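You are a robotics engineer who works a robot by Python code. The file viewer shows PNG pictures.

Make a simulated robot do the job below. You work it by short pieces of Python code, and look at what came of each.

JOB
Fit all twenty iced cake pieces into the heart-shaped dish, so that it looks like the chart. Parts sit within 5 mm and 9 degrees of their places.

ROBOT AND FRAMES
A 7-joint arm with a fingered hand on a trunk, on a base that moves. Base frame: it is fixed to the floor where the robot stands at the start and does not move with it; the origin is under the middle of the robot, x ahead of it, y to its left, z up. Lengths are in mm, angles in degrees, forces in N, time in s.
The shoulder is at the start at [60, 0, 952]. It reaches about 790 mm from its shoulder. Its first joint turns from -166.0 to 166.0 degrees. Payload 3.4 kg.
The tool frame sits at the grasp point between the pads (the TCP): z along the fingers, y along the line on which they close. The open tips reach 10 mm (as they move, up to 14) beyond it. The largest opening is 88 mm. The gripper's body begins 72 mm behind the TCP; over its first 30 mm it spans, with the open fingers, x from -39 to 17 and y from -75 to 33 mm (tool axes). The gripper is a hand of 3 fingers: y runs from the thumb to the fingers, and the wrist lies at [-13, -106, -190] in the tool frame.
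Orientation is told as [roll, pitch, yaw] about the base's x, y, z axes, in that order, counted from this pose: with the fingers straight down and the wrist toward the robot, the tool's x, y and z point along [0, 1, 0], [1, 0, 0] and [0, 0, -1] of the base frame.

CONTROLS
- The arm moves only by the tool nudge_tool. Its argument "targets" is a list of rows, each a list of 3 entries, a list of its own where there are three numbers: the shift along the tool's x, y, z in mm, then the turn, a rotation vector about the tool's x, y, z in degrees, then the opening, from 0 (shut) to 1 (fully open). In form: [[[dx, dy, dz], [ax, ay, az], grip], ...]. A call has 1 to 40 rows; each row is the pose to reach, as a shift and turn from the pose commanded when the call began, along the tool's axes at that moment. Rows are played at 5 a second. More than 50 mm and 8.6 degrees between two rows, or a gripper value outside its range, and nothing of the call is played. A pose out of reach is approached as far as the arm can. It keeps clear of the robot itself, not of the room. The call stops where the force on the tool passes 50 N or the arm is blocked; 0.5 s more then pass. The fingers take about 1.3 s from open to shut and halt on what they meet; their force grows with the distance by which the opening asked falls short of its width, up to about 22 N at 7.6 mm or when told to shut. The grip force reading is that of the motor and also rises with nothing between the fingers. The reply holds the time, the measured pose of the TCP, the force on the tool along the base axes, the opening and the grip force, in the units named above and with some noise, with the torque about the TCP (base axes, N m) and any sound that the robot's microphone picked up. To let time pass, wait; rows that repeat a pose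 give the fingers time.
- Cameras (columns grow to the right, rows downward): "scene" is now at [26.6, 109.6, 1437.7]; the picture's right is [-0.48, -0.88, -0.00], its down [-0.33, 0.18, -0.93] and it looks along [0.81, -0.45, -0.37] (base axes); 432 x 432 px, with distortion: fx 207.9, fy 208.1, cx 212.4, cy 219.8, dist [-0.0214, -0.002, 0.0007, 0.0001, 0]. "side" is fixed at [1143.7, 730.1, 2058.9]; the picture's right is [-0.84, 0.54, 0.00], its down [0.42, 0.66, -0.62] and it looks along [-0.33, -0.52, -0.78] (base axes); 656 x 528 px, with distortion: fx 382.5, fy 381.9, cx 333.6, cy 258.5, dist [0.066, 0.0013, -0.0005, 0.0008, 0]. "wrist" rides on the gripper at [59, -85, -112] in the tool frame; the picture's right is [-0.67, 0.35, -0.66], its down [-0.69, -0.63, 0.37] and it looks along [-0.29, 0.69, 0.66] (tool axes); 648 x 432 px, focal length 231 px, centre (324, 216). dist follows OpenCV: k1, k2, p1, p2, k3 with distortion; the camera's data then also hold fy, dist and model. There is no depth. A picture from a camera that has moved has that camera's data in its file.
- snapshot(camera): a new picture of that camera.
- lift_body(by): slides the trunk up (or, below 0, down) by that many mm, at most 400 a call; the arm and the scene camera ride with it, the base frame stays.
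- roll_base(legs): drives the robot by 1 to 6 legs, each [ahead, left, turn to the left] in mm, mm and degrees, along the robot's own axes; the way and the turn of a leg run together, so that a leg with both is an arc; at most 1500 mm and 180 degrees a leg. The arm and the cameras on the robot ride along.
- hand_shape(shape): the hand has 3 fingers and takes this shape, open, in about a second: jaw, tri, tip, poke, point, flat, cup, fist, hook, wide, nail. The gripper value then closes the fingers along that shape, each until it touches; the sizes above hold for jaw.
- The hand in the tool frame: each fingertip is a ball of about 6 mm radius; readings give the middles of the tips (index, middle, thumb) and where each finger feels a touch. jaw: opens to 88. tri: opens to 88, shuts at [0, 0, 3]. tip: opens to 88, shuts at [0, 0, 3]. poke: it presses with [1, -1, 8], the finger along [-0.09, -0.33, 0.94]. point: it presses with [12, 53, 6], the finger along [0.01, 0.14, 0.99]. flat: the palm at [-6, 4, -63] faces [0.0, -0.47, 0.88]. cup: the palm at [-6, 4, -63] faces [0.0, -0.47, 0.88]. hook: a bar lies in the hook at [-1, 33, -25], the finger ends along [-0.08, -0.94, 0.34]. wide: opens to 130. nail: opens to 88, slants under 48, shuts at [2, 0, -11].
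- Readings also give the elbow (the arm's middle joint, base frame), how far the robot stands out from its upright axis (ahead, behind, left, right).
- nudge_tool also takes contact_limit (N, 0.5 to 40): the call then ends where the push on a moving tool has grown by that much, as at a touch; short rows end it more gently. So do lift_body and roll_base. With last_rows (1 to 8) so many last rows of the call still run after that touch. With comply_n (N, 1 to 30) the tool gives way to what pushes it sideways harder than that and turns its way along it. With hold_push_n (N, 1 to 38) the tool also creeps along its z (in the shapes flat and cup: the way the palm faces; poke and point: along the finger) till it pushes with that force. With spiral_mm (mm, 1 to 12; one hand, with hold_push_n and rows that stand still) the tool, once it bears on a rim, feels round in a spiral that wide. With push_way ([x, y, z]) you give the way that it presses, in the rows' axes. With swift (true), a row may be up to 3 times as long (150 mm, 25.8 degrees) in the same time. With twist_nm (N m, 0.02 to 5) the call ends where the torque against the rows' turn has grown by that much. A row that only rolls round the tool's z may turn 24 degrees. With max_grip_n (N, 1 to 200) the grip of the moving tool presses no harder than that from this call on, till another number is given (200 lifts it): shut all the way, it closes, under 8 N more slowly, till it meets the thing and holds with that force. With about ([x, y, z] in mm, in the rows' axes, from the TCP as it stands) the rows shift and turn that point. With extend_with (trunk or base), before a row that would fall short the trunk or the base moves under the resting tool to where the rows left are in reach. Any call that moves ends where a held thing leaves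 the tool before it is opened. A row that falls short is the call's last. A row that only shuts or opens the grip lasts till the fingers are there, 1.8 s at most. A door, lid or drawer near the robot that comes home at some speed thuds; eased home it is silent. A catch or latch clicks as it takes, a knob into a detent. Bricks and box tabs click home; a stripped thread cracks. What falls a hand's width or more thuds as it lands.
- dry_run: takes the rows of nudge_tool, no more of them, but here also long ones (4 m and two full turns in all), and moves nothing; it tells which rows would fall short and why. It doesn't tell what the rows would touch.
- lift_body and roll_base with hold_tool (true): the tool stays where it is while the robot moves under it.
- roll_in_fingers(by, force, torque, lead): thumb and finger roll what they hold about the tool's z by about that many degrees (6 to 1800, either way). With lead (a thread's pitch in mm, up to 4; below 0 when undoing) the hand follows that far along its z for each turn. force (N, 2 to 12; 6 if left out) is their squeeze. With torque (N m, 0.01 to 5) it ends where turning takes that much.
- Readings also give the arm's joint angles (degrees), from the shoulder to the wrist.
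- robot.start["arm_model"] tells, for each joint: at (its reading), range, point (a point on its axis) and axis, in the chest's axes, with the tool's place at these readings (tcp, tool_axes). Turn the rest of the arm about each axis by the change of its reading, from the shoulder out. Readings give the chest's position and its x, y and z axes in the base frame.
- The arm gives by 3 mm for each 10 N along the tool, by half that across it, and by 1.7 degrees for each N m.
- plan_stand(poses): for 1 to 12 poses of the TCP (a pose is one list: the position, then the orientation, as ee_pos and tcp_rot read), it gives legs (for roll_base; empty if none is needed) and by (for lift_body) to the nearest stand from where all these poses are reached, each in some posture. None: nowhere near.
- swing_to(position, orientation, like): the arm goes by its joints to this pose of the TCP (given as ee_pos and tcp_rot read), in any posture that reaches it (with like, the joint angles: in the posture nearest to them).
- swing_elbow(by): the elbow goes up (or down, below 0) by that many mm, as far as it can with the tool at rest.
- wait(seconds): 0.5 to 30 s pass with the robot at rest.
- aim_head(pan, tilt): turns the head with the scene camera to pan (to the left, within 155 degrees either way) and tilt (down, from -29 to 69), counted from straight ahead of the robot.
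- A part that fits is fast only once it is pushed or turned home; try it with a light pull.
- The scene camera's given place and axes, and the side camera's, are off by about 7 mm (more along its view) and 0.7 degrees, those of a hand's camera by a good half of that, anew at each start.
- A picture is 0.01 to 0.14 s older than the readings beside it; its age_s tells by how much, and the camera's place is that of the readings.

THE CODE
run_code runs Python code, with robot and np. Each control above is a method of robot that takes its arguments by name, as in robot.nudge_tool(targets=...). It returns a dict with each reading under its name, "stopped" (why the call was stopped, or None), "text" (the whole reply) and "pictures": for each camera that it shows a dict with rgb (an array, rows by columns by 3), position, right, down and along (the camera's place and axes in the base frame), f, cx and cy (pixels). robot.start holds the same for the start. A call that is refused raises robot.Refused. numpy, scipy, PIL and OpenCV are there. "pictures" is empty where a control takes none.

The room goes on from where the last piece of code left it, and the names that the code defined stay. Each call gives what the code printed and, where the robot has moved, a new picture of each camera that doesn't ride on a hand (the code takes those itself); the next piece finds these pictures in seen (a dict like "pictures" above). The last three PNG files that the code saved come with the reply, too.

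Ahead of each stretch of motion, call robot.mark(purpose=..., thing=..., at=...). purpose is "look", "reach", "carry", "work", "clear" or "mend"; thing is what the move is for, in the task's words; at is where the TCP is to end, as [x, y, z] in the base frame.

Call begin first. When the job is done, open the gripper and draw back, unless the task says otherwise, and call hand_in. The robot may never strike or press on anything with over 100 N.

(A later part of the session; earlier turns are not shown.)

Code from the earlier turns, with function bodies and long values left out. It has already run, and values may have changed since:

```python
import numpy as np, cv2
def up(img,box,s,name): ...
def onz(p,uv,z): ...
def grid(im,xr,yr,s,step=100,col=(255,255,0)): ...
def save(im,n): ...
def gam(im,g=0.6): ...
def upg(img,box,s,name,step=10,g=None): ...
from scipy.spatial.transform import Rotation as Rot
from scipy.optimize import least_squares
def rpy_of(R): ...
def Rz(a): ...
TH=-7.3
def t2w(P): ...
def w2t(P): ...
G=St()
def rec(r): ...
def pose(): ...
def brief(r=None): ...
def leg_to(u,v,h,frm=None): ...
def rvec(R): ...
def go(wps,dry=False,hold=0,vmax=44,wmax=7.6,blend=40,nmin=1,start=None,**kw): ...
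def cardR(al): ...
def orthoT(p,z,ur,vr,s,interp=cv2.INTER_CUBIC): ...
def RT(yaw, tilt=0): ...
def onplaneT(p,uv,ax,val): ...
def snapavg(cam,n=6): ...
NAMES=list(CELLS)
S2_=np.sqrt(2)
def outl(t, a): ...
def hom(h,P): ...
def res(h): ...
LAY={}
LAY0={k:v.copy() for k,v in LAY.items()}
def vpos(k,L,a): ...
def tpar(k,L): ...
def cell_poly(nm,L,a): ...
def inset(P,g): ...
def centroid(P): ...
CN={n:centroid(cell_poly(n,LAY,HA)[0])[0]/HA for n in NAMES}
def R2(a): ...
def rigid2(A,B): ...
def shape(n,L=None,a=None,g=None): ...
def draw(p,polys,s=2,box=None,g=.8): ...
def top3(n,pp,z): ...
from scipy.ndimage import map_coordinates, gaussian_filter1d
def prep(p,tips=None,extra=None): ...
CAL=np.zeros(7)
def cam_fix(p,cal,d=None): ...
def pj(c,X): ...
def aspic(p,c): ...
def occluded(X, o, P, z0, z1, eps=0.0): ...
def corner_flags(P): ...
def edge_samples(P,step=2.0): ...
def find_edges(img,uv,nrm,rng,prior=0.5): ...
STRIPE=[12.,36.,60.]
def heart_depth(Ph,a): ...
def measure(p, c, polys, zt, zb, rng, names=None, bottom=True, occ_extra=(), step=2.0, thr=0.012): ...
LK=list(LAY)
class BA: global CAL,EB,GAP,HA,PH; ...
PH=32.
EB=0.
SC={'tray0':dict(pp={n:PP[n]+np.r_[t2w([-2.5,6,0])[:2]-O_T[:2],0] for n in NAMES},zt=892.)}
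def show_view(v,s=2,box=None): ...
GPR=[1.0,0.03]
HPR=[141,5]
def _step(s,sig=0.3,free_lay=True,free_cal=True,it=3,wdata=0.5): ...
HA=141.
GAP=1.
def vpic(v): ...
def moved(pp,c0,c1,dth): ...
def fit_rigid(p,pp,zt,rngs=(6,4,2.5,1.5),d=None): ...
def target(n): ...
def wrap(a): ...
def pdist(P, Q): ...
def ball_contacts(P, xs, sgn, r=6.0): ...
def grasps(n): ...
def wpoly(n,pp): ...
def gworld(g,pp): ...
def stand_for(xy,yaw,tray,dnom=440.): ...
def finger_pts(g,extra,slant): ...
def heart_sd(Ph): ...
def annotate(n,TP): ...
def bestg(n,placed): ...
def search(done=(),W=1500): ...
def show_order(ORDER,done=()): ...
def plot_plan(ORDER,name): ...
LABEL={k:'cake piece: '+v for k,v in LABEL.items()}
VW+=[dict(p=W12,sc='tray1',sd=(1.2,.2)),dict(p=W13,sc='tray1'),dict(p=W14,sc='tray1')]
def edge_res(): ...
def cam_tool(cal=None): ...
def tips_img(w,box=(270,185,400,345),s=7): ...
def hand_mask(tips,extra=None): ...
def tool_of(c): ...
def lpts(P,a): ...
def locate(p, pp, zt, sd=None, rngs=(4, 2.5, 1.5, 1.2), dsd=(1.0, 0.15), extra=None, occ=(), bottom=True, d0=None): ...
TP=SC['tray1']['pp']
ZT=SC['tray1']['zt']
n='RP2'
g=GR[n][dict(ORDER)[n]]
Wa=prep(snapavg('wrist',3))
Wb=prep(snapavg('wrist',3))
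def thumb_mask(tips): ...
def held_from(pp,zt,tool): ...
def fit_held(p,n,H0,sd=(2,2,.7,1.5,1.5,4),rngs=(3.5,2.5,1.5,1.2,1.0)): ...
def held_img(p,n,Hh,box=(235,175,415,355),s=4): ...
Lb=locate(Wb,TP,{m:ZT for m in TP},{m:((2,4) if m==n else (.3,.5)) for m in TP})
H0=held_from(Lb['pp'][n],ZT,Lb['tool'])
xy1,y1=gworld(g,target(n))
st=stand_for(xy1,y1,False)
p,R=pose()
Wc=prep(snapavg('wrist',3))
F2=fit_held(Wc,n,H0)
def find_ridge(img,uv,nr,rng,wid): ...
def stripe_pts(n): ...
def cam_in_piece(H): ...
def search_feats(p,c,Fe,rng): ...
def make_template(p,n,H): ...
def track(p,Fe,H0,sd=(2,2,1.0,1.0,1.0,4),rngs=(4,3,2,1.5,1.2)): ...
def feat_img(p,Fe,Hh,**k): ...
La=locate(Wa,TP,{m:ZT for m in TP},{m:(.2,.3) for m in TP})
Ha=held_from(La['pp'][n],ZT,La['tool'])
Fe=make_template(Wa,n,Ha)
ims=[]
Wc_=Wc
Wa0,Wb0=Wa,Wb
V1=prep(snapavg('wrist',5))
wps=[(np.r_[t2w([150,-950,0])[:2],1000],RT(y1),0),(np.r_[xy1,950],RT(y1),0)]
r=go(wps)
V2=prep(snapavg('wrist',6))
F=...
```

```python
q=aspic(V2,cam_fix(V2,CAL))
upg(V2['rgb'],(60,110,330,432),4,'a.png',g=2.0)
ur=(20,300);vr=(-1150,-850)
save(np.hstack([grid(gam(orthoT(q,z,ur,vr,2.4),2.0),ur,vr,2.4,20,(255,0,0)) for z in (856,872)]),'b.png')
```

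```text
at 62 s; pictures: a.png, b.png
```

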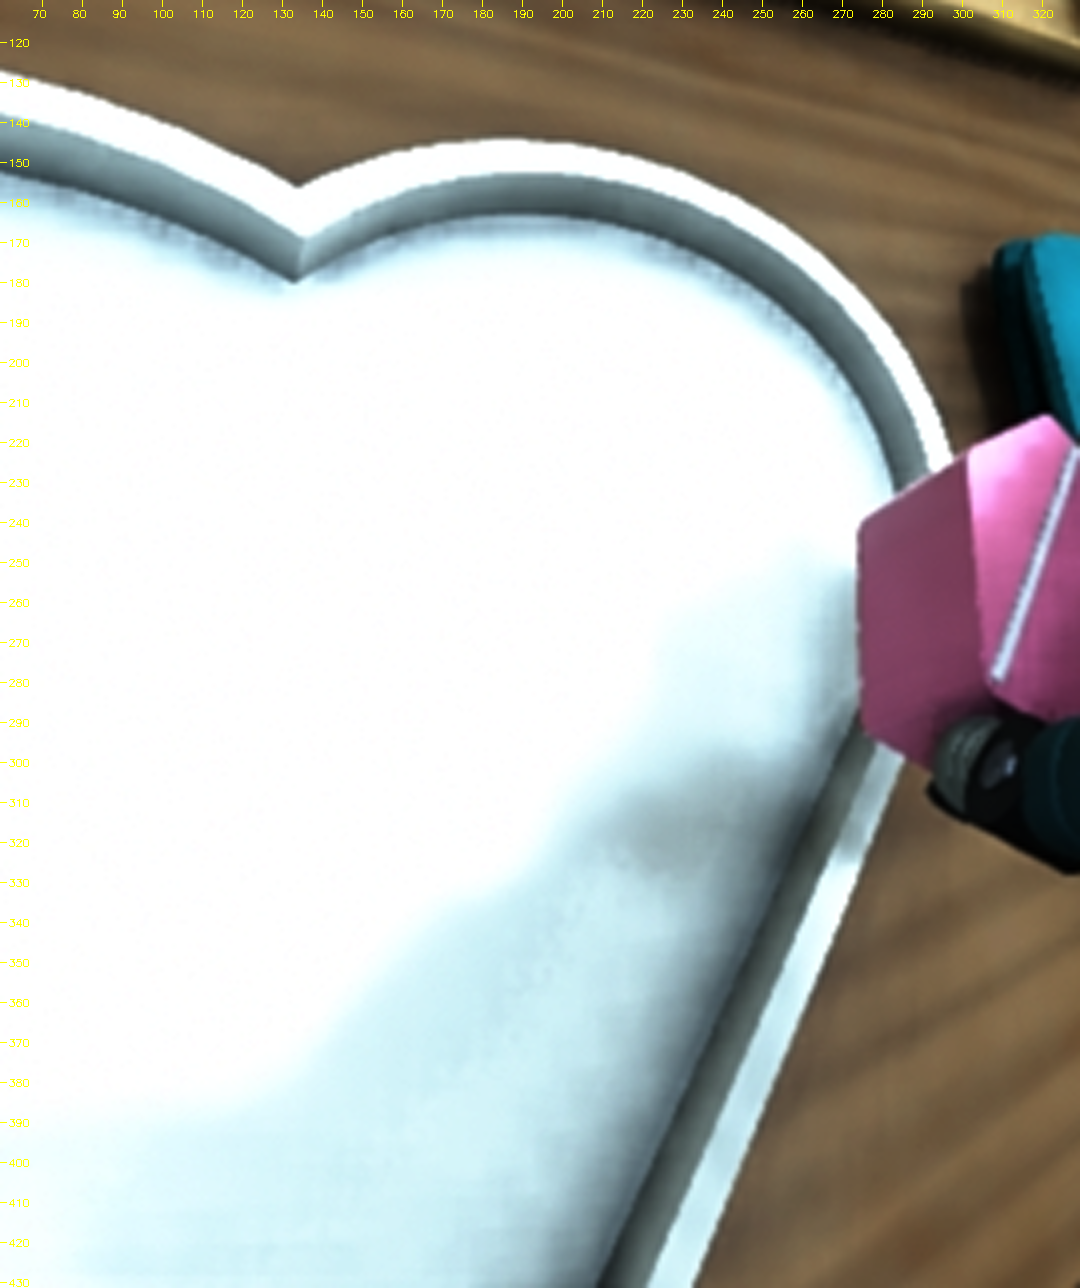

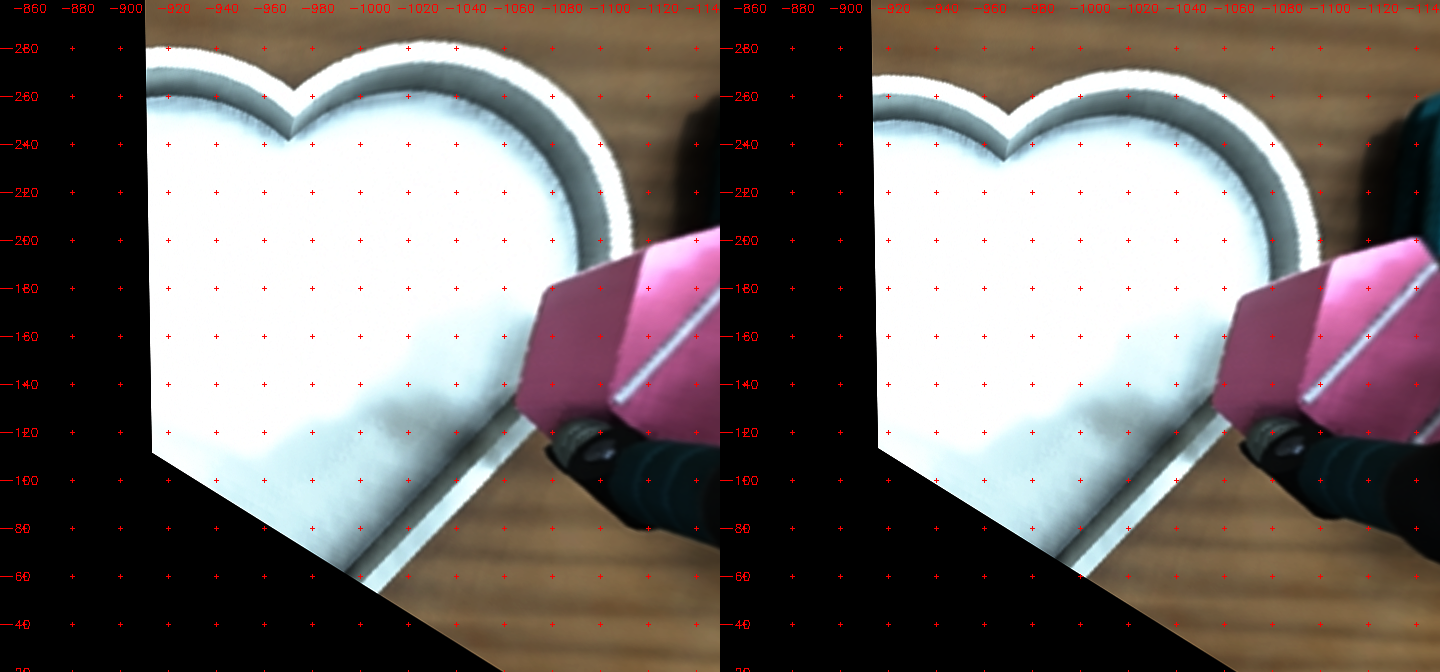

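```python
def heart_curve(r,cx,cy,off,ts):
    # right half of a heart (two circles and their tangents from the tip), offset outward; ts in 0..1 straight, 1..2 arc
    L=np.sqrt(cx*cx+cy*cy-r*r); al=np.arctan2(cy,cx)-np.arcsin(r/np.hypot(cx,cy)); p0=al-np.pi/2; p1=np.pi-np.arccos(cx/(r+off))
    ph=p0+(np.maximum(ts,1)-1)*(p1-p0); Nn=np.c_[np.cos(ph),np.sin(ph)]
    P=np.where((ts<1)[:,None],ts[:,None]*L*np.array([np.cos(al),np.sin(al)])+off*Nn,np.array([cx,cy])+(r+off)*Nn)
    return P,Nn
TS=np.r_[np.linspace(.04,1,55,endpoint=False),np.linspace(1,1.985,85)]
DM=dict(pose=np.r_[t2w([40,-975,0])[:2],TH-90+1.2],r=72.,cx=51.,cy=152.7,zf=856.,zr=872.,o1=0.,o2=8.,ob=8.,zb=852.5)
def dish_pts(D,which):
    off,z={0:(0,D['zf']),1:(D['o1'],D['zr']),2:(D['o2'],D['zr']),3:(D['ob'],D['zb'])}[which]
    P,Nn=heart_curve(D['r'],D['cx'],D['cy'],off,TS); P=np.vstack([P,P*[-1,1]]); Nn=np.vstack([Nn,Nn*[-1,1]]); R=R2(D['pose'][2])
    return np.c_[P@R.T+D['pose'][:2],np.full(len(P),z)],np.c_[Nn@R.T,np.zeros(len(P))]
def held_occ(n,Hh,c):
    tp,tR=tool_of(c); S=shape(n)
    def fn(X,o):
        f=lambda Y:(((Y-tp)@tR)-Hh[0])@Hh[1]
        return occluded(f(X),f(o),S,-PH,0,2.0)
    return fn
def dish_meas(p,c,D,rng,occ=(),polys=None,zt=None,curves=(0,1,2)):
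    out=[]
    for wch in curves:
        X,Nn=dish_pts(D,wch); v=c[0]-X; face=(v*Nn).sum(1)/np.linalg.norm(v,axis=1)
        ok=((X-c[0])@c[1][2]>30)&{0:face<-.2,1:face<-.15,2:(face<-.02)|(face>.2),3:face>.2}[wch]
        uv=pj(c,X); t=pj(c,X+np.cross([0,0,1.],Nn))-uv; t/=np.linalg.norm(t,axis=1)[:,None]; nr=np.c_[t[:,1],-t[:,0]]; nr*=np.sign(((pj(c,X+Nn)-uv)*nr).sum(1))[:,None]
        ok&=(uv[:,0]>4)&(uv[:,0]<643)&(uv[:,1]>4)&(uv[:,1]<427); ui=np.clip(np.round(np.nan_to_num(uv)).astype(int),0,[647,431]); ok&=~p['mask'][ui[:,1],ui[:,0]]
        for fn in occ: ok&=~fn(X,c[0])
        for m in polys or {}: ok&=~occluded(X,c[0],polys[m][0],zt[m]-PH,zt[m],(0.6 if wch==2 else 2.5))
        k=np.where(ok)[0]
        if not len(k): continue
        off,g,cin,cout=find_edges(p['lin'],uv[k],nr[k],rng); br=np.sign((cin-cout).sum(1)); good=(g>.012)&(br==(-1 if wch==1 else 1)); k=k[good]
        out.append(dict(c=wch,k=k,uv=uv[k]+nr[k]*(off-EB*br)[good,None],nr=nr[k],w=np.minimum(1,g[good]/.04)*(.4 if wch==0 else 1)))
    return out
DK=['r','cx','cy','zf','zr','o1','o2']
def dvec(D): return np.r_[D['pose'],[D[k] for k in DK]]
def dfrom(x): return dict(DM,pose=x[:3],**dict(zip(DK,x[3:])))
def dish_img(p,c,D,s=2,box=None,g=1.5):
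    x0,y0,x1,y1=box or (0,0,648,432); im=cv2.resize(gam(p['rgb'],g)[y0:y1,x0:x1],None,fx=s,fy=s,interpolation=cv2.INTER_CUBIC)
    for wch,col in ((0,(0,200,0)),(1,(255,0,0)),(2,(0,0,255))):
        X=dish_pts(D,wch)[0]; X=X[(X-c[0])@c[1][2]>30]
        for uv in (pj(c,X)-[x0,y0]+.5)*s-.5: cv2.circle(im,(int(uv[0]*16),int(uv[1]*16)),18,col,-1,cv2.LINE_AA,4)
    return im
c=cam_fix(V2,CAL); Hh=track(V2,Fe,Ha)['H']
# start from the notch and the straight side
N0=onz(q,[(132.7,179.8)],856)[0]; DM['pose'][:2]=N0[:2]-R2(DM['pose'][2])@[0,203.6]
for o1sd,shp in ((.01,.01),(2,.01),(.01,3)):
    D=dict(DM); x=dvec(D); x0=x.copy()
    for rng in (5,4,3,2,1.5):
        m=dish_meas(V2,c,dfrom(x),rng,[held_occ(n,Hh,c)])
        def f(x):
            D=dfrom(x); r=[a['w']*((pj(c,dish_pts(D,a['c'])[0][a['k']])-a['uv'])*a['nr']).sum(1) for a in m]
            return np.r_[np.concatenate(r),(x[6]-856)/.01,x[8]/o1sd*.5,(x[4]-x[3]/S2_)/shp*.5,(x[5]-3*x[3]/S2_)/shp*.5]
        s=least_squares(f,x,loss='soft_l1',f_scale=.4); x=s.x
    print(w2t(np.r_[x[:2],0])[:2],x[2]-TH+90,dict(zip(DK,x[3:].round(2))),np.median(np.abs(s.fun)),s.cost,[len(a['k']) for a in m])
    if o1sd<1 and shp<1: Dbest=dfrom(x)
save(dish_img(V2,c,Dbest,3.5,(0,110,330,432)),'a.png')
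```

```text
[  42.14 -973.92] 1.1398350477436452 {'r': np.float64(70.15), 'cx': np.float64(49.6), 'cy': np.float64(148.81), 'zf': np.float64(856.0), 'zr': np.float64(873.6), 'o1': np.float64(0.0), 'o2': np.float64(7.6)} 0.1090138535439998 6.800659261247731 [126, 120, 116]
code47:4: RuntimeWarning: invalid value encountered in arccos
  L=np.sqrt(cx*cx+cy*cy-r*r); al=np.arctan2(cy,cx)-np.arcsin(r/np.hypot(cx,cy)); p0=al-np.pi/2; p1=np.pi-np.arccos(cx/(r+off))
[  42.45 -974.22] 1.1803558009732882 {'r': np.float64(70.05), 'cx': np.float64(49.53), 'cy': np.float64(148.6), 'zf': np.float64(856.0), 'zr': np.float64(872.93), 'o1': np.float64(0.43), 'o2': np.float64(8.03)} 0.10792164069286955 6.391832725819298 [126, 121, 116]
[  41.81 -974.06] 1.152607532542902 {'r': np.float64(70.06), 'cx': np.float64(49.38), 'cy': np.float64(149.21), 'zf': np.float64(856.0), 'zr': np.float64(873.6), 'o1': np.float64(0.0), 'o2': np.float64(7.59)} 0.09584148425588723 5.867132175452976 [126, 120, 115]
at 62 s; pictures: a.png
```

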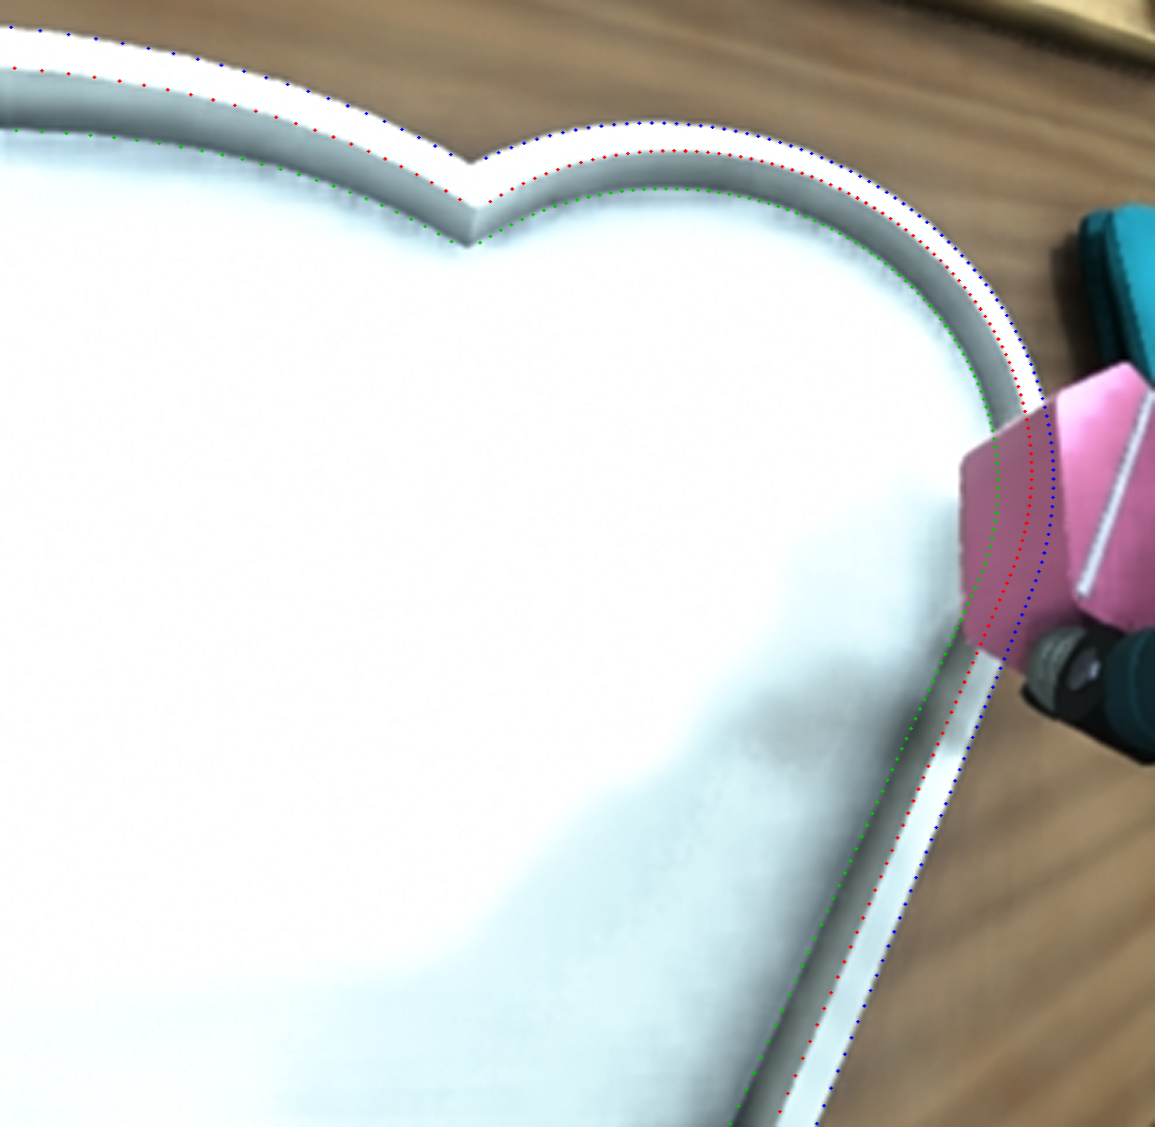

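```python
DM=Dbest
def mask_held(p,n,Hh):
    S=shape(n); X=np.vstack([np.c_[S,np.full(len(S),z)] for z in (0,-PH)]); uv=pj(cam_in_piece(Hh),X)
    m=np.zeros((432,648),np.uint8); cv2.fillConvexPoly(m,cv2.convexHull(np.round(uv).astype(np.int32)),1)
    q=dict(p); q['mask']=p['mask']|(cv2.dilate(m,np.ones((7,7),np.uint8))>0); return q
VW+=[dict(p=Wa0,sc='tray1'),dict(p=mask_held(Wc_,n,track(Wc_,Fe,Ha)['H']),sc='tray1',gone=('RP2',))]
ba=BA(VW,SC); ba.fsd=0.01; ba.pack()
def cost_ba(sig=.3): return round(sum(float((v['A']['w']**2*np.log(1+(r/(2*sig))**2)).sum()) for v,r in zip(VW,ba.rr)),1),sum(len(r) for r in ba.rr)
HPR[:]=[140.3,.01]; GPR[:]=[.5,1]
for rng,sig,fl in ((4,1,0),(2.5,.5,1),(1.5,.3,1),(1.5,.3,1)):
    ba.meas(rng); print(ba.step(sig,bool(fl),wdata=.25,it=2),CAL,np.round([HA,GAP,PH,EB,SC['tray0']['zt'],SC['tray1']['zt']],2))
for h in (134,136,138,142,140.3):
    HPR[0]=h; ba.step(.3,True,wdata=.25,it=3); ba.step(.3,True,wdata=.25,it=2)
    print(h,round(GAP,2),cost_ba(),'layout shift',round(float(np.sqrt(np.mean(np.concatenate([(LAY[k]-LAY0[k])**2 for k in LK]))))*HA,2))
ba.meas(1.5); ba.step(.3,True,wdata=.25,it=2); acc=edge_res()
for m in NAMES:
    print(m,[(k[1],round(float(np.average([x[0] for x in v],weights=[x[1] for x in v])),2),round(sum(x[1] for x in v))) for k,v in acc.items() if k[0]==m])
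print(VW[-1]['d'],cam_tool()[0])
```

```text
[0.19, 0.2, 0.17, 0.19, 0.2, 0.24, 0.17, 0.22, 0.22, 0.19, 0.19, 0.22, 0.31] [-4.82 -0.01  5.25 -0.17  0.13 -0.4  -0.  ] [140.3    0.32  31.39   0.01 887.02 886.83]
[0.17, 0.2, 0.22, 0.2, 0.18, 0.22, 0.17, 0.2, 0.24, 0.19, 0.19, 0.21, 0.22] [-5.02 -0.21  5.08 -0.14  0.11 -0.41 -0.  ] [140.3    0.34  31.31   0.05 887.   886.89]
[0.13, 0.17, 0.17, 0.14, 0.15, 0.19, 0.13, 0.16, 0.21, 0.14, 0.14, 0.18, 0.17] [-4.93 -0.36  5.15 -0.13  0.11 -0.38  0.  ] [140.3    0.4   31.25   0.1  887.06 886.94]
[0.12, 0.17, 0.16, 0.14, 0.14, 0.18, 0.12, 0.14, 0.19, 0.13, 0.13, 0.17, 0.17] [-4.91 -0.31  5.12 -0.14  0.11 -0.39  0.  ] [140.3    0.41  31.23   0.11 887.08 886.89]
134 -0.48 (1527.8, 10870) layout shift 1.84
136 -0.2 (1505.8, 10870) layout shift 1.88
138 0.08 (1491.8, 10870) layout shift 1.92
142 0.65 (1493.2, 10870) layout shift 2.01
140.3 0.41 (1487.7, 10870) layout shift 1.97
LB1 [('o', -0.07, 122), (8, -0.29, 25), (10, -0.06, 72)]
LR1 [('o', -0.16, 57), (8, -0.13, 44), (10, -0.19, 6), (9, -0.37, 24)]
LG1 [('o', 0.01, 20), (8, -0.12, 15), (9, -0.32, 7), (11, -0.26, 10)]
LY1 [(0, -0.19, 26), (3, 0.06, 113), (4, -0.11, 56), (5, 0.01, 25)]
LP1 [(0, 0.14, 21), (1, 0.21, 14), (2, -0.16, 7), (3, 0.27, 4), (4, 0.09, 14)]
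LY2 [('o', 0.05, 66), (8, -0.01, 12), (9, 0.64, 6), (10, 0.12, 9)]
LR2 [(0, -0.03, 22), (1, -0.04, 26), (2, 0.1, 80), (3, -0.11, 48), (4, 0.04, 81)]
LG2 [('o', 0.14, 39), (1, 0.03, 15), (2, 0.34, 17), (3, 0.03, 26), (4, 0.09, 30)]
LB2 [('o', -0.06, 5), (1, -0.01, 20), (2, 0.3, 7), (3, -0.02, 26), (4, 0.19, 8)]
LR3 [('o', 0.18, 46), (1, 0.16, 55), (2, 0.16, 44)]
RP1 [(0, -0.11, 26), (3, -0.0, 44), ('o', -0.24, 1), (2, -0.06, 48), (1, 0.51, 6)]
RG1 [(0, -0.12, 18), (1, -0.02, 10), (2, -0.13, 16), ('o', -0.11, 21)]
RY1 [(1, -0.08, 68), (2, -0.01, 298), (0, 0.0, 32), ('o', -0.02, 331)]
RB1 [(0, -0.03, 51), (1, -0.04, 80), (2, -0.0, 217), ('o', -0.01, 250)]
RG2 [(0, 0.03, 81), (2, 0.01, 45), ('o', 0.02, 53)]
RR1 [(0, -0.16, 18), (2, 0.01, 25), (4, -0.22, 18), (5, -0.38, 7), (6, -0.25, 4), (1, -0.13, 28)]
RB2 [(0, 0.0, 196), (1, -0.07, 63), (2, 0.17, 42), (3, -0.06, 107), (4, 0.38, 15)]
RP2 [(0, 0.02, 441), (1, 0.01, 220), ('o', 0.04, 172), (3, 0.05, 52), (4, 0.05, 83)]
RY2 [(0, 0.52, 19), (1, 0.05, 28), ('o', 0.27, 41), (3, 0.21, 16), (4, 0.16, 14)]
RP3 [(0, 0.23, 20), ('o', 0.43, 10), (2, 0.47, 6)]
[-0.42 -0.01  0.19 -0.06 -0.04  0.  ] [  59.82  -82.94 -105.74]
at 62 s; pictures: none, as the robot has not moved
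```

```python
DISH=DM['pose'].copy(); PL={}    # placed pieces: name -> world pose (dish fixed at DISH)
def target(n): return np.r_[DM['pose'][:2]+R2(DM['pose'][2])@(CN[n]*HA),DM['pose'][2]]
def look_dish(p,held=None,sd=None,rngs=(4,2.5,1.5,1.2),dsd=(2.0,.15),d0=None):
    occ=[]; q=p
    if held: q=mask_held(p,*held)
    zt={m:DM['zf']+PH for m in PL}
    def extra(c,rng,polys):
        m=dish_meas(q,c,DM,rng,(),polys,zt)
        if not m: return None
        return dict(X=np.vstack([dish_pts(DM,a['c'])[0][a['k']] for a in m]),uv=np.vstack([a['uv'] for a in m]),nr=np.vstack([a['nr'] for a in m]),w=np.concatenate([a['w'] for a in m]))
    return locate(q,PL,zt,{m:(sd or {}).get(m,(.35,.7)) for m in PL},rngs,dsd,extra,d0=d0,bottom=True)
def tool_for(pp,zbot,Hh):
    R=Rz(pp[2])@Hh[1].T; return np.r_[pp[:2],zbot+PH]-R@Hh[0],R
def piece_of(tool,Hh):
    R=tool[1]@Hh[1]; t=tool[0]+tool[1]@Hh[0]; mid=t-R[:,2]*PH*.6
    return np.r_[mid[:2],np.degrees(np.arctan2(R[1,0],R[0,0]))],t[2]-PH,np.degrees(R[:2,2])
def hoff(n,pp):
    t=target(n); return np.r_[R2(-t[2])@(pp[:2]-t[:2]),wrap(pp[2]-t[2])].round(2)
def hshift(n,dx,dy,dth=0):
    t=target(n); return t+np.r_[R2(t[2])@[dx,dy],dth]
La=locate(Wa0,SC['tray1']['pp'],{m:ZT for m in NAMES},{m:(.2,.3) for m in NAMES})
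Ha=held_from(La['pp'][n],ZT,La['tool']); Fe=make_template(Wa0,n,Ha); F=track(V2,Fe,Ha); Hh=F['H']; print(F['x'],F['tilt'])
Ld=look_dish(V2,(n,Hh)); print(Ld['d'],Ld['dsd'],Ld['med'],Ld['nex']); pc=piece_of(Ld['tool'],Hh); print(hoff(n,pc[0]),pc[1:])
tg=hshift(n,-2.5,2.5)
r=go([tool_for(tg,885,Hh)+(0,),tool_for(tg,864,Hh)+(0,)],vmax=22,blend=12,start=Ld['tool']); brief()
V3=prep(snapavg('wrist',5)); F=track(V3,Fe,Hh); Hh=F['H']; Ld=look_dish(V3,(n,Hh)); pc=piece_of(Ld['tool'],Hh)
print(F['x'],F['med'],F['n'],Ld['d'],Ld['dsd'],Ld['med'],Ld['nex'],hoff(n,pc[0]),pc[1:])
save(dish_img(V3,Ld['c'],DM),'a.png')
```

```text
[ 0.64 -1.01 -0.02  0.83  0.03 -0.8 ] [0.07 1.01]
[ 0.66  0.81 -0.24  0.12 -0.06  0.1 ] [0.55 0.41 0.19 0.07 0.13 0.07] 0.15368514449286516 364
[13.97  0.83  0.43] (np.float64(923.9586367702697), array([ 0.79, -0.64]))
t 64.1 stop None ee(T) [  143.  -1028.7   889.8] rot [0.4, -0.6, -57.7] F [0.6, 0.3, 0.4] open 38.7 4.4 q [-4.4, 25.2, -43.9, 107.3, 18.5, 18.1, 3.8] chest(T) [-323.1 -742.2 1001.4] hd -0.09
[-0.14 -0.54 -0.03 -0.32  0.26 -0.17] 0.21 [25, 44, 16, 40] [-0.98  0.7  -1.36  0.08  0.09  0.18] [0.46 0.35 0.12 0.06 0.11 0.08] 0.12457720512759052 328 [-3.87  2.46  0.11] (np.float64(865.1699504075573), array([-0.56, -0.22]))
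at 64 s; pictures: scene, side, a.png
```

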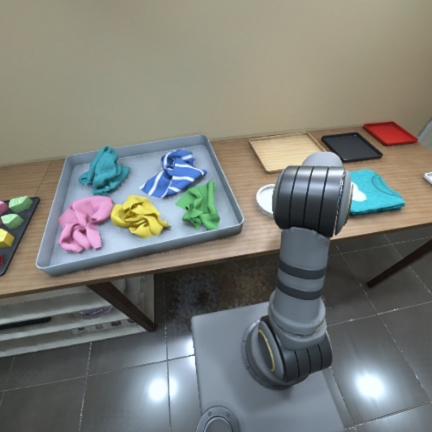

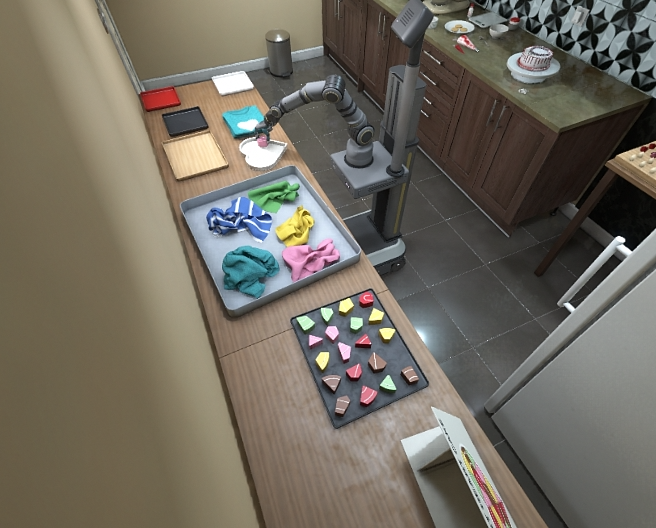

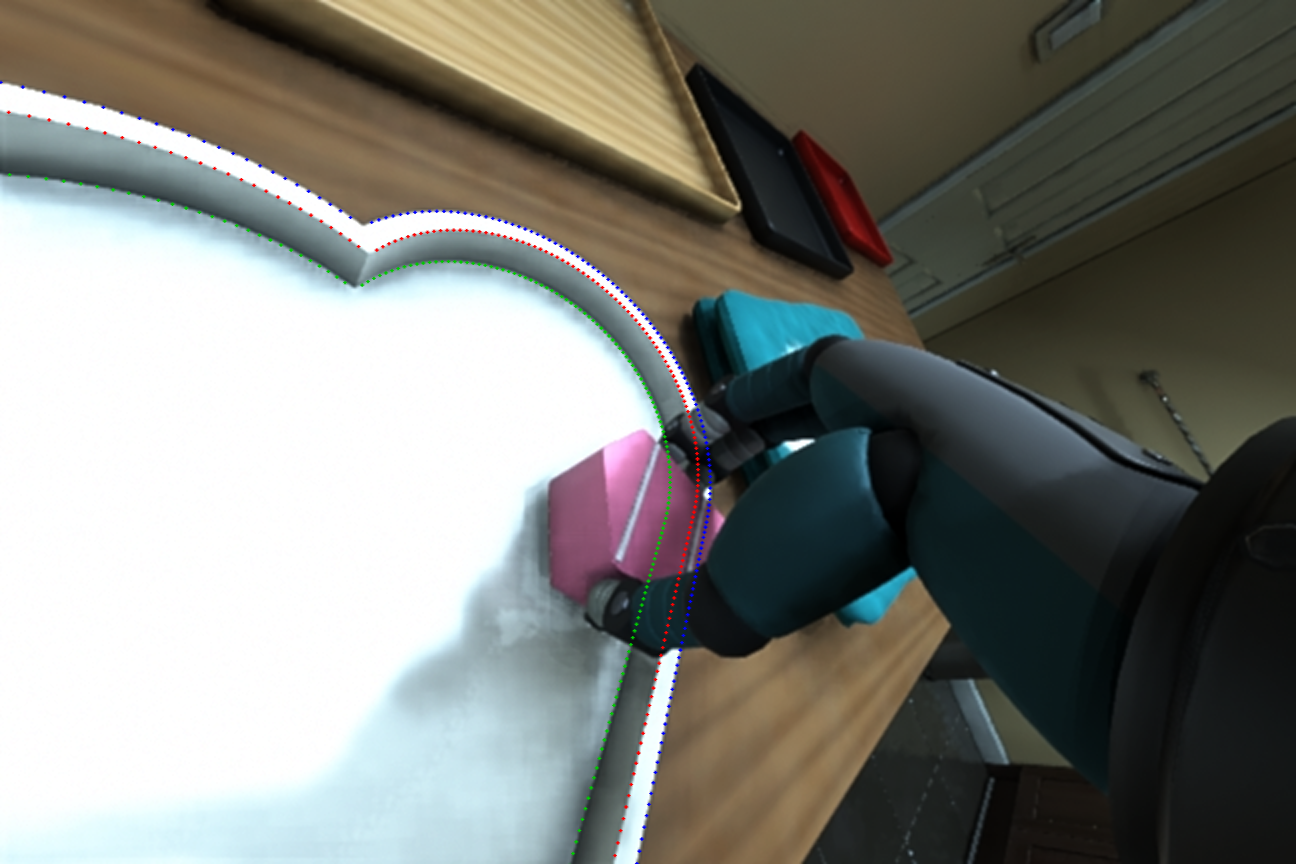

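```python
tg=hshift(n,-1.2,1.2)
r=go([tool_for(tg,853.5,Hh)+(0,)],vmax=1.6,start=Ld['tool'],contact_limit=1.5); brief()
V4=prep(snapavg('wrist',5)); F=track(V4,Fe,Hh); Hh4=F['H']; Ld=look_dish(V4,(n,Hh4)); pc=piece_of(Ld['tool'],Hh4)
print(F['x'],F['med'],F['n'],Ld['d'],Ld['dsd'],Ld['med'],Ld['nex'],hoff(n,pc[0]),pc[1:])
print('by camera pose alone',piece_of(tool_of(cam_fix(V4,CAL)),Hh4)[1:],'by ee',piece_of(pose(),Hh4)[1:])
save(feat_img(V4,Fe,Hh4),'a.png')
```

```text
t 66.3 stop stopped in row 9: the force on the tool changed by as much as was asked; the commanded pose now lies on the row's line, as far along as the tool got ee(T) [  142.3 -1031.7   882.1] rot [0.0, -1.0, -57.9] F [0.8, 0.8, 1.0] open 38.4 4.3 q [-3.7, 25.9, -43.0, 108.1, 18.9, 16.3, 3.4] chest(T) [-323.1 -742.1 1001.4] hd -0.09
[-0.27  0.41 -0.17  0.14  0.46 -0.59] 0.15 [28, 49, 16, 40] [-0.3   1.6   0.1   0.09  0.11  0.17] [0.45 0.35 0.11 0.05 0.11 0.09] 0.13976071110453842 321 [-1.83  1.09  0.74] (np.float64(857.2499013115425), array([-0.77, -0.06]))
by camera pose alone (np.float64(857.0096359316002), array([-0.66, -0.15])) by ee (np.float64(857.1622004626621), array([-0.63, -0.19]))
at 66 s; pictures: scene, side, a.png
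```

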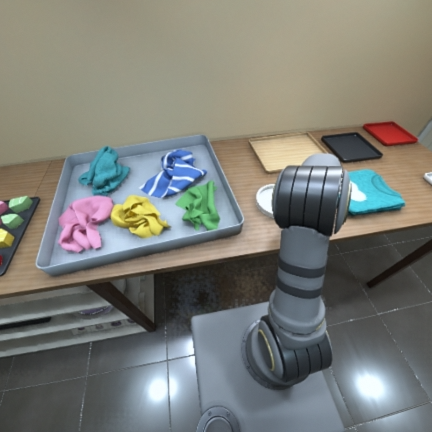

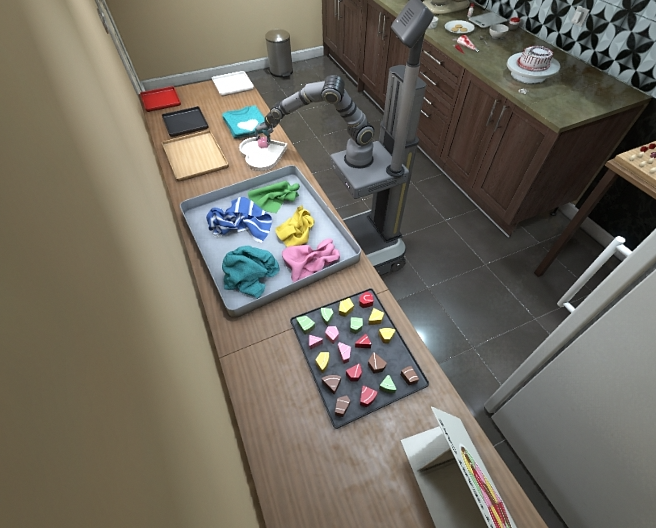

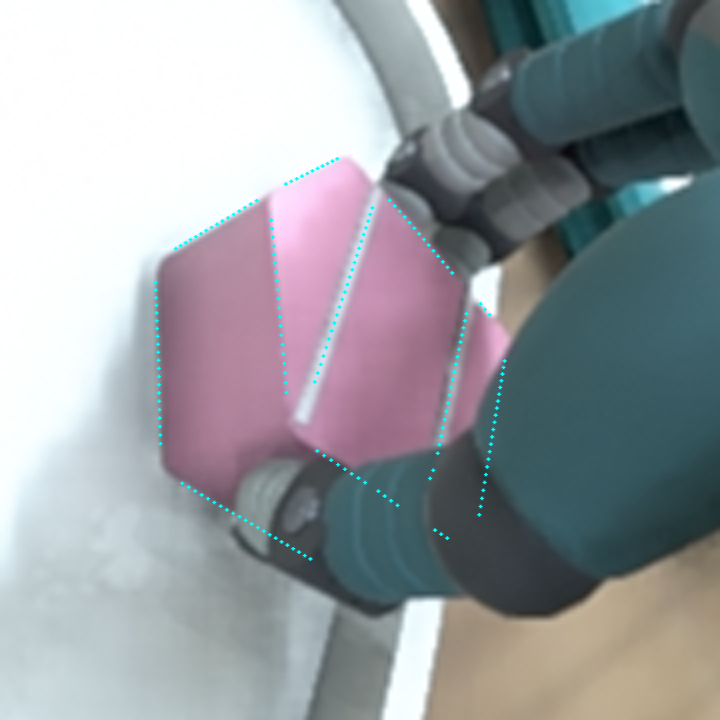

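```python
DV=[dict(p=mask_held(w,n,track(w,Fe,Hh)['H']),d=np.zeros(6),pl={}) for w in (V2,V3,V4)]
def fit_dish(DV,zf=(857.0,.3),free_shape=False,anchor=None):
    x=np.r_[dvec(DM),np.concatenate([v['d'] for v in DV])]
    for rng in (3,1.5,1.2):
        D=dfrom(x[:10]); ms=[]
        for j,v in enumerate(DV):
            polys={m:(wpoly(m,pp),None) for m,pp in v['pl'].items()}
            ms.append(dish_meas(v['p'],cam_fix(v['p'],CAL,x[10+6*j:16+6*j]),D,rng,(),polys,{m:D['zf']+PH for m in polys}))
        def f(x):
            D=dfrom(x[:10]); X={k:dish_pts(D,k)[0] for k in range(3)}; r=[]
            for j,(v,m) in enumerate(zip(DV,ms)):
                d=x[10+6*j:16+6*j]; c=cam_fix(v['p'],CAL,d)
                for a in m:
                    e=((pj(c,X[a['c']][a['k']])-a['uv'])*a['nr']).sum(1); r.append(a['w']*np.sign(e)*np.sqrt(2*(np.sqrt(1+(e/.3)**2)-1))*.4)
                r.append(d/np.r_[v.get('sxy',.7),v.get('sxy',.7),.6,.12,.12,.12])
            shp=1 if free_shape else .01
            return np.r_[np.concatenate(r),(x[6]-zf[0])/zf[1],x[8]/.3,(x[4]-x[3]/S2_)/shp,(x[5]-3*x[4])/.01]
        s=least_squares(f,x); x=s.x
    for j,v in enumerate(DV): v['d']=x[10+6*j:16+6*j]
    C=np.sqrt(np.diag(np.linalg.inv(s.jac.T@s.jac)))
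    print(w2t(np.r_[x[:2],0])[:2],round(x[2]-TH+90,2),dict(zip(DK,x[3:10].round(2).tolist())),'a=',round(x[4]*2*S2_,2),'sd',C[3:10].round(2),round(s.cost,1))
    return dfrom(x[:10])
fit_dish(DV,free_shape=True); DM=fit_dish(DV); print([v['d'].round(2) for v in DV])
```

```text
[  43.   -975.21] 1.34 {'r': 69.9, 'cx': 49.31, 'cy': 147.94, 'zf': 857.01, 'zr': 874.34, 'o1': 0.21, 'o2': 7.73} a= 139.48 sd [0.26 0.18 0.54 0.3  0.36 0.2  0.21] 27.2
[  42.95 -975.18] 1.33 {'r': 69.82, 'cx': 49.37, 'cy': 148.1, 'zf': 857.01, 'zr': 874.27, 'o1': 0.28, 'o2': 7.81} a= 139.63 sd [0.22 0.16 0.47 0.3  0.33 0.15 0.16] 27.3
[array([ 0.42, -0.13,  0.18,  0.09, -0.  , -0.04]), array([-0.5 , -0.25, -0.81,  0.08, -0.03,  0.05]), array([ 0.08,  0.38,  0.58,  0.06,  0.02, -0.01])]
at 66 s; pictures: none, as the robot has not moved
```

```python
HPR[:]=[139.7,.01]
for i in range(2): ba.step(.3,True,wdata=.25,it=2)
print(HA,GAP); TP=SC['tray1']['pp']; ZT=SC['tray1']['zt']
La=locate(Wa0,TP,{m:ZT for m in NAMES},{m:(.2,.3) for m in NAMES})
Ha=held_from(La['pp'][n],ZT,La['tool']); Fe=make_template(Wa0,n,Ha); F=track(V4,Fe,Ha); Hh=F['H']
Ld=look_dish(V4,(n,Hh)); pc=piece_of(Ld['tool'],Hh); print(hoff(n,pc[0]),pc[1:])
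tg=hshift(n,.3,-.3)
r=go([tool_for(tg,857.6,Hh)+(0,)],vmax=1.5,start=Ld['tool']); brief()
V5=prep(snapavg('wrist',5)); F=track(V5,Fe,Hh); Hh=F['H']; Ld=look_dish(V5,(n,Hh)); pc=piece_of(Ld['tool'],Hh)
print(F['x'],F['med'],F['n'],Ld['d'],Ld['med'],hoff(n,pc[0]),pc[1:])
```

```text
139.69993737894507 0.31969524680819045
[-1.61  1.01  0.66] (np.float64(857.808932412405), array([-0.72, -0.01]))
t 67.1 stop None ee(T) [  141.1 -1032.7   882.8] rot [-0.5, -0.5, -58.2] F [0.7, 0.5, 1.4] open 38.4 3.7 q [-4.1, 26.5, -43.7, 107.3, 18.6, 17.5, 4.0] chest(T) [-323.1 -742.  1001.4] hd -0.09
[ 0.14 -0.14 -0.15 -0.06  0.42 -0.01] 0.14 [28, 49, 16, 40] [-0.33 -0.44  0.06  0.1  -0.02 -0.02] 0.15229452412555688 [-0.84  0.01  0.25] (np.float64(858.1009337135451), array([-0.47, -0.37]))
at 67 s; pictures: scene, side
```

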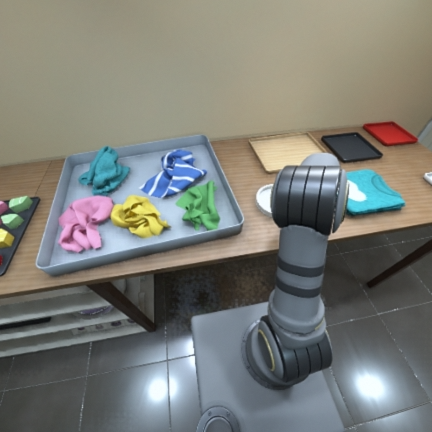

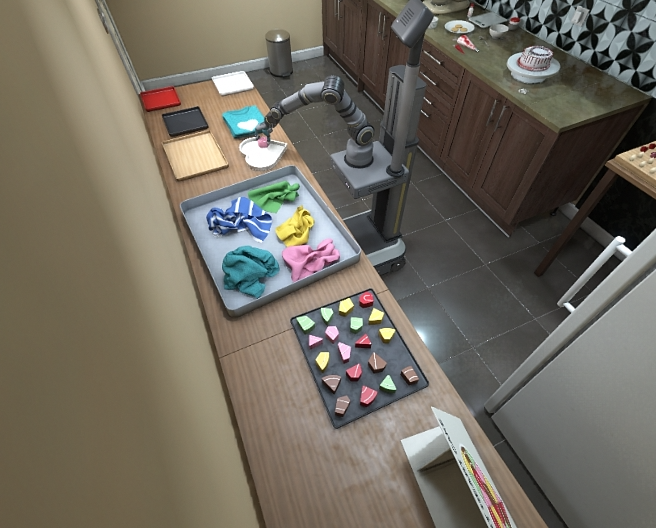

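```python
tp_,tR_=Ld['tool']; dxy=np.r_[R2(DM['pose'][2])@[1.0,-0.4],-0.2]
d=(tR_.T@dxy).tolist(); og=(G.last['opening']+11)/88
r=rec(robot.nudge_tool(targets=[[d,[0,0,0],0.0],[d,[0,0,0],0.0]])); brief()
V6=prep(snapavg('wrist',4)); F=track(V6,Fe,Hh); Ld=look_dish(V6,(n,F['H'])); pc=piece_of(Ld['tool'],F['H']); print(F['x'],hoff(n,pc[0]),pc[1:])
robot.mark(purpose='clear',thing=LABEL[n],at=(pose()[0]+[0,0,60]).round(0).tolist())
r=rec(robot.nudge_tool(targets=[[[0,0,0],[0,0,0],og]])); G.grip=og; brief(); print(r['fingertips'],r.get('touch'))
V7=prep(snapavg('wrist',4)); F=track(V7,Fe,F['H']); Ld=look_dish(V7,(n,F['H'])); pc=piece_of(Ld['tool'],F['H']); print(F['x'],hoff(n,pc[0]),pc[1:])
PL[n]=pc[0]
p,R=pose(); r=go([(p+[0,0,70],R,og)]); brief()
V8=prep(snapavg('wrist',5)); Ld=look_dish(V8,sd={n:(1.5,3)}); print(Ld['d'],Ld['med'],Ld['cnt'],Ld['res'],Ld['sd'],hoff(n,Ld['pp'][n]))
def dish_view(p,Ld,s=2,box=None):
    q=aspic(p,Ld['c']); return draw(q,[(top3(m,pp,DM['zf']+PH),(0,200,255)) for m,pp in Ld['pp'].items()],s,box,1.0)
save(dish_view(V8,Ld,3,(100,120,420,432)),'a.png')
```

```text
t 67.6 stop None ee(T) [  140.3 -1033.6   882.3] rot [-0.5, -0.5, -58.3] F [0.5, -0.1, 0.8] open 38.4 4.0 q [-3.7, 26.6, -43.6, 107.2, 18.7, 17.6, 3.8] chest(T) [-323.2 -742.1 1001.4] hd -0.09
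[ 0.02 -0.04  0.04  0.04  0.09  0.19] [ 0.83 -0.59 -0.05] (np.float64(858.0773573412927), array([-0.45, -0.48]))
t 68.8 stop None ee(T) [  140.3 -1033.9   882.1] rot [-0.5, -0.5, -58.3] F [-0.5, 0.0, -0.7] open 48.8 0.0 q [-3.6, 26.6, -43.5, 107.1, 18.7, 17.6, 3.8] chest(T) [-323.1 -742.2 1001.4] hd -0.09
[[5.9, 30.0, 4.5], [-8.7, 30.5, 2.4], [0.3, -32.6, 2.2]] None
[ 0.21 -0.15  0.09 -0.03 -0.19 -0.01] [ 1.04 -0.57 -0.04] (np.float64(857.7235988290436), array([-0.26, -0.36]))
t 70.1 stop None ee(T) [  139.9 -1033.3   951.4] rot [-0.5, -0.5, -58.3] F [-0.5, 0.7, 0.2] open 48.9 0.2 q [-10.9, 20.6, -52.0, 102.2, 11.5, 28.6, 8.5] chest(T) [-323.2 -742.1 1001.4] hd -0.09
[ 0.22 -0.83  0.02  0.17 -0.05  0.08] 0.14569764449621064 {'RP2': 75} {'RP2': 0.29980878239571096} {'RP2': array([0.22, 0.18, 0.52])} [ 1.2  -0.55 -0.19]
at 70 s; pictures: scene, side, a.png
```

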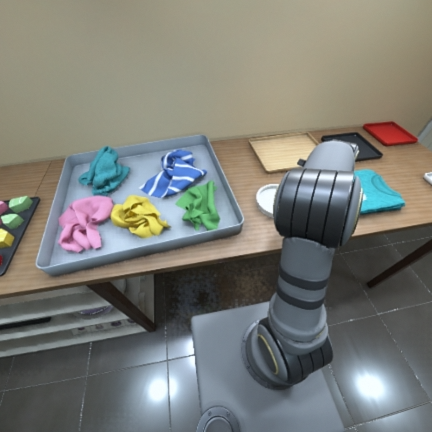

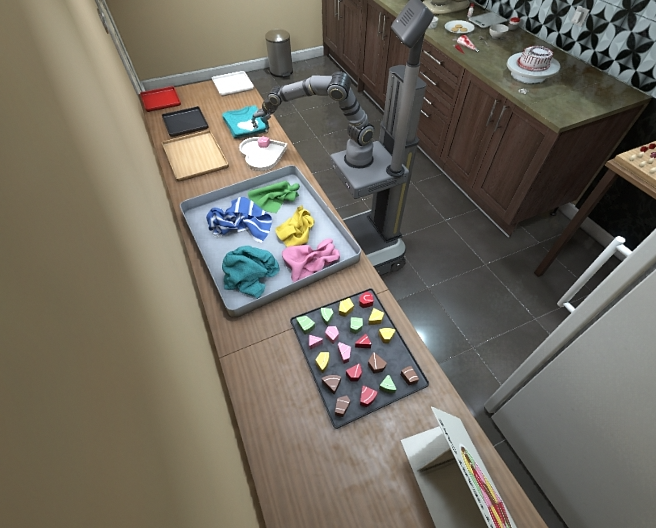

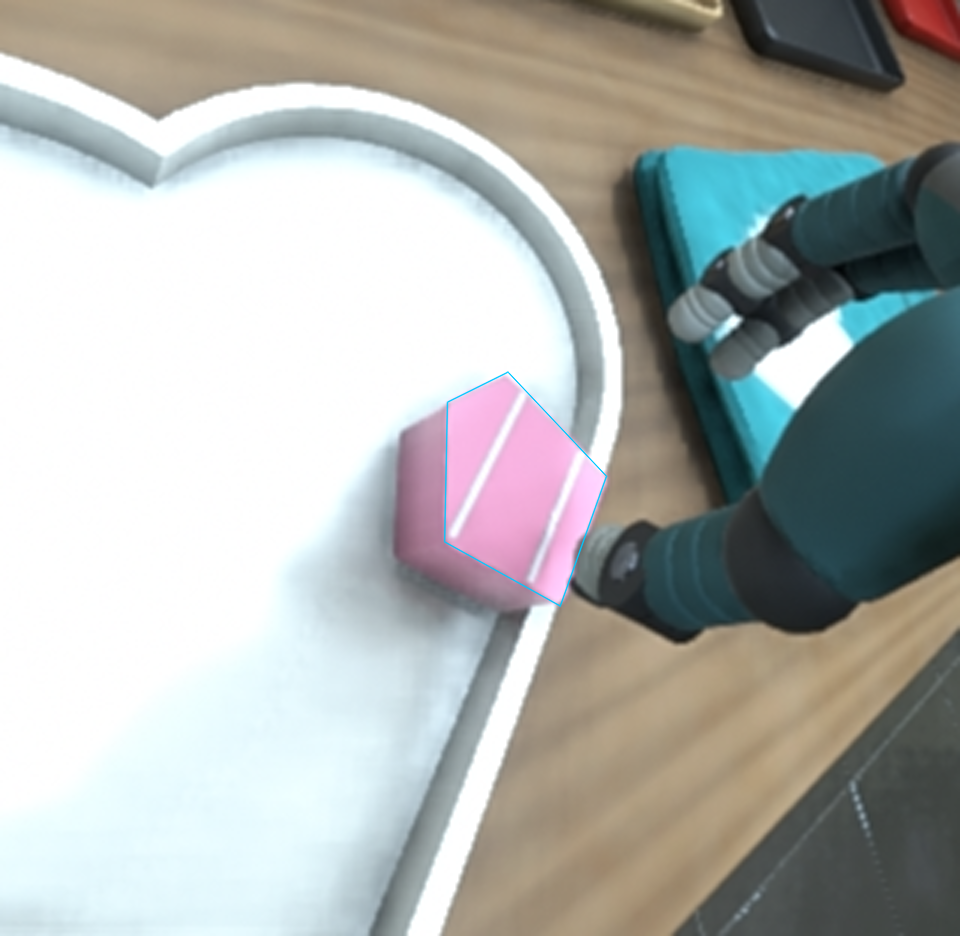

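```python
PL[n]=Ld['pp'][n]
def radial_profile(p,c,z,ks,offs):
    X,Nn=dish_pts(dict(DM,zf=z),0); Q=X[ks][:,None]+Nn[ks][:,None]*offs[None,:,None]; uv=pj(c,Q)
    return map_coordinates(p['lin'][...,1],[uv[...,1],uv[...,0]],order=1).mean(0)
offs=np.arange(-3,11,.5); np.set_printoptions(linewidth=250)
print(offs)
c=Ld['c']
for ks in (np.arange(20,26),np.arange(28,33),np.arange(75,85),np.arange(110,120)):
    print((radial_profile(V8,c,DM['zr'],ks,offs)*255).round(0).astype(int))
c7=look_dish(V7,(n,F['H']))['c'] if False else cam_fix(V4,CAL,DV[2]['d'])
for ks in (np.arange(20,26),np.arange(28,33),np.arange(110,120)):
    print((radial_profile(V4,c7,DM['zr'],ks,offs)*255).round(0).astype(int))
offs=np.arange(-5,6,.5); print(offs)
for ks in (np.arange(20,26),np.arange(28,33),np.arange(110,120)):
    print((radial_profile(V4,c7,DM['zf'],ks,offs)*255).round(0).astype(int))
upg(V8['rgb'],(220,230,320,350),9,'a.png'); upg(V7['rgb'],(260,290,380,400),9,'b.png',g=.8)
```

```text
[-3.  -2.5 -2.  -1.5 -1.  -0.5  0.   0.5  1.   1.5  2.   2.5  3.   3.5  4.   4.5  5.   5.5  6.   6.5  7.   7.5  8.   8.5  9.   9.5 10.  10.5]
[163 166 167 169 170 179 205 236 252 255 255 255 255 255 255 255 255 255 255 255 253 235 198 165 147 143 144 144]
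[123 125 126 126 131 147 183 225 249 255 255 255 255 255 255 255 255 255 255 255 254 236 201 168 146 140 141 142]
[188 189 191 195 205 218 232 244 251 255 255 255 255 255 255 255 255 255 255 254 249 237 218 192 168 148 137 131]
[186 187 189 191 196 208 224 240 251 255 255 255 255 255 255 255 255 255 255 254 252 240 213 185 166 152 146 148]
[126 128 130 130 130 138 162 210 240 252 253 252 252 252 253 253 253 254 254 254 250 214 172 136 127 127 128 128]
[ 97 102 108 112 114 129 160 208 243 252 252 251 251 252 252 252 253 253 254 253 246 219 175 141 127 125 126 126]
[183 183 184 185 192 203 222 240 250 254 255 255 255 255 255 255 255 255 255 254 247 229 204 178 160 150 148 148]
[-5.  -4.5 -4.  -3.5 -3.  -2.5 -2.  -1.5 -1.  -0.5  0.   0.5  1.   1.5  2.   2.5  3.   3.5  4.   4.5  5.   5.5]
[163 163 162 160 158 154 151 149 147 139 121  97  83  80  85  88  91  94  96  99 101 104]
[172 171 171 169 167 164 162 161 159 151 130 108  90  88  91  94  97  99 100 102 103 104]
[213 211 209 206 204 202 200 196 189 176 156 138 124 117 118 121 125 129 132 134 136 138]
at 70 s; pictures: a.png, b.png
```

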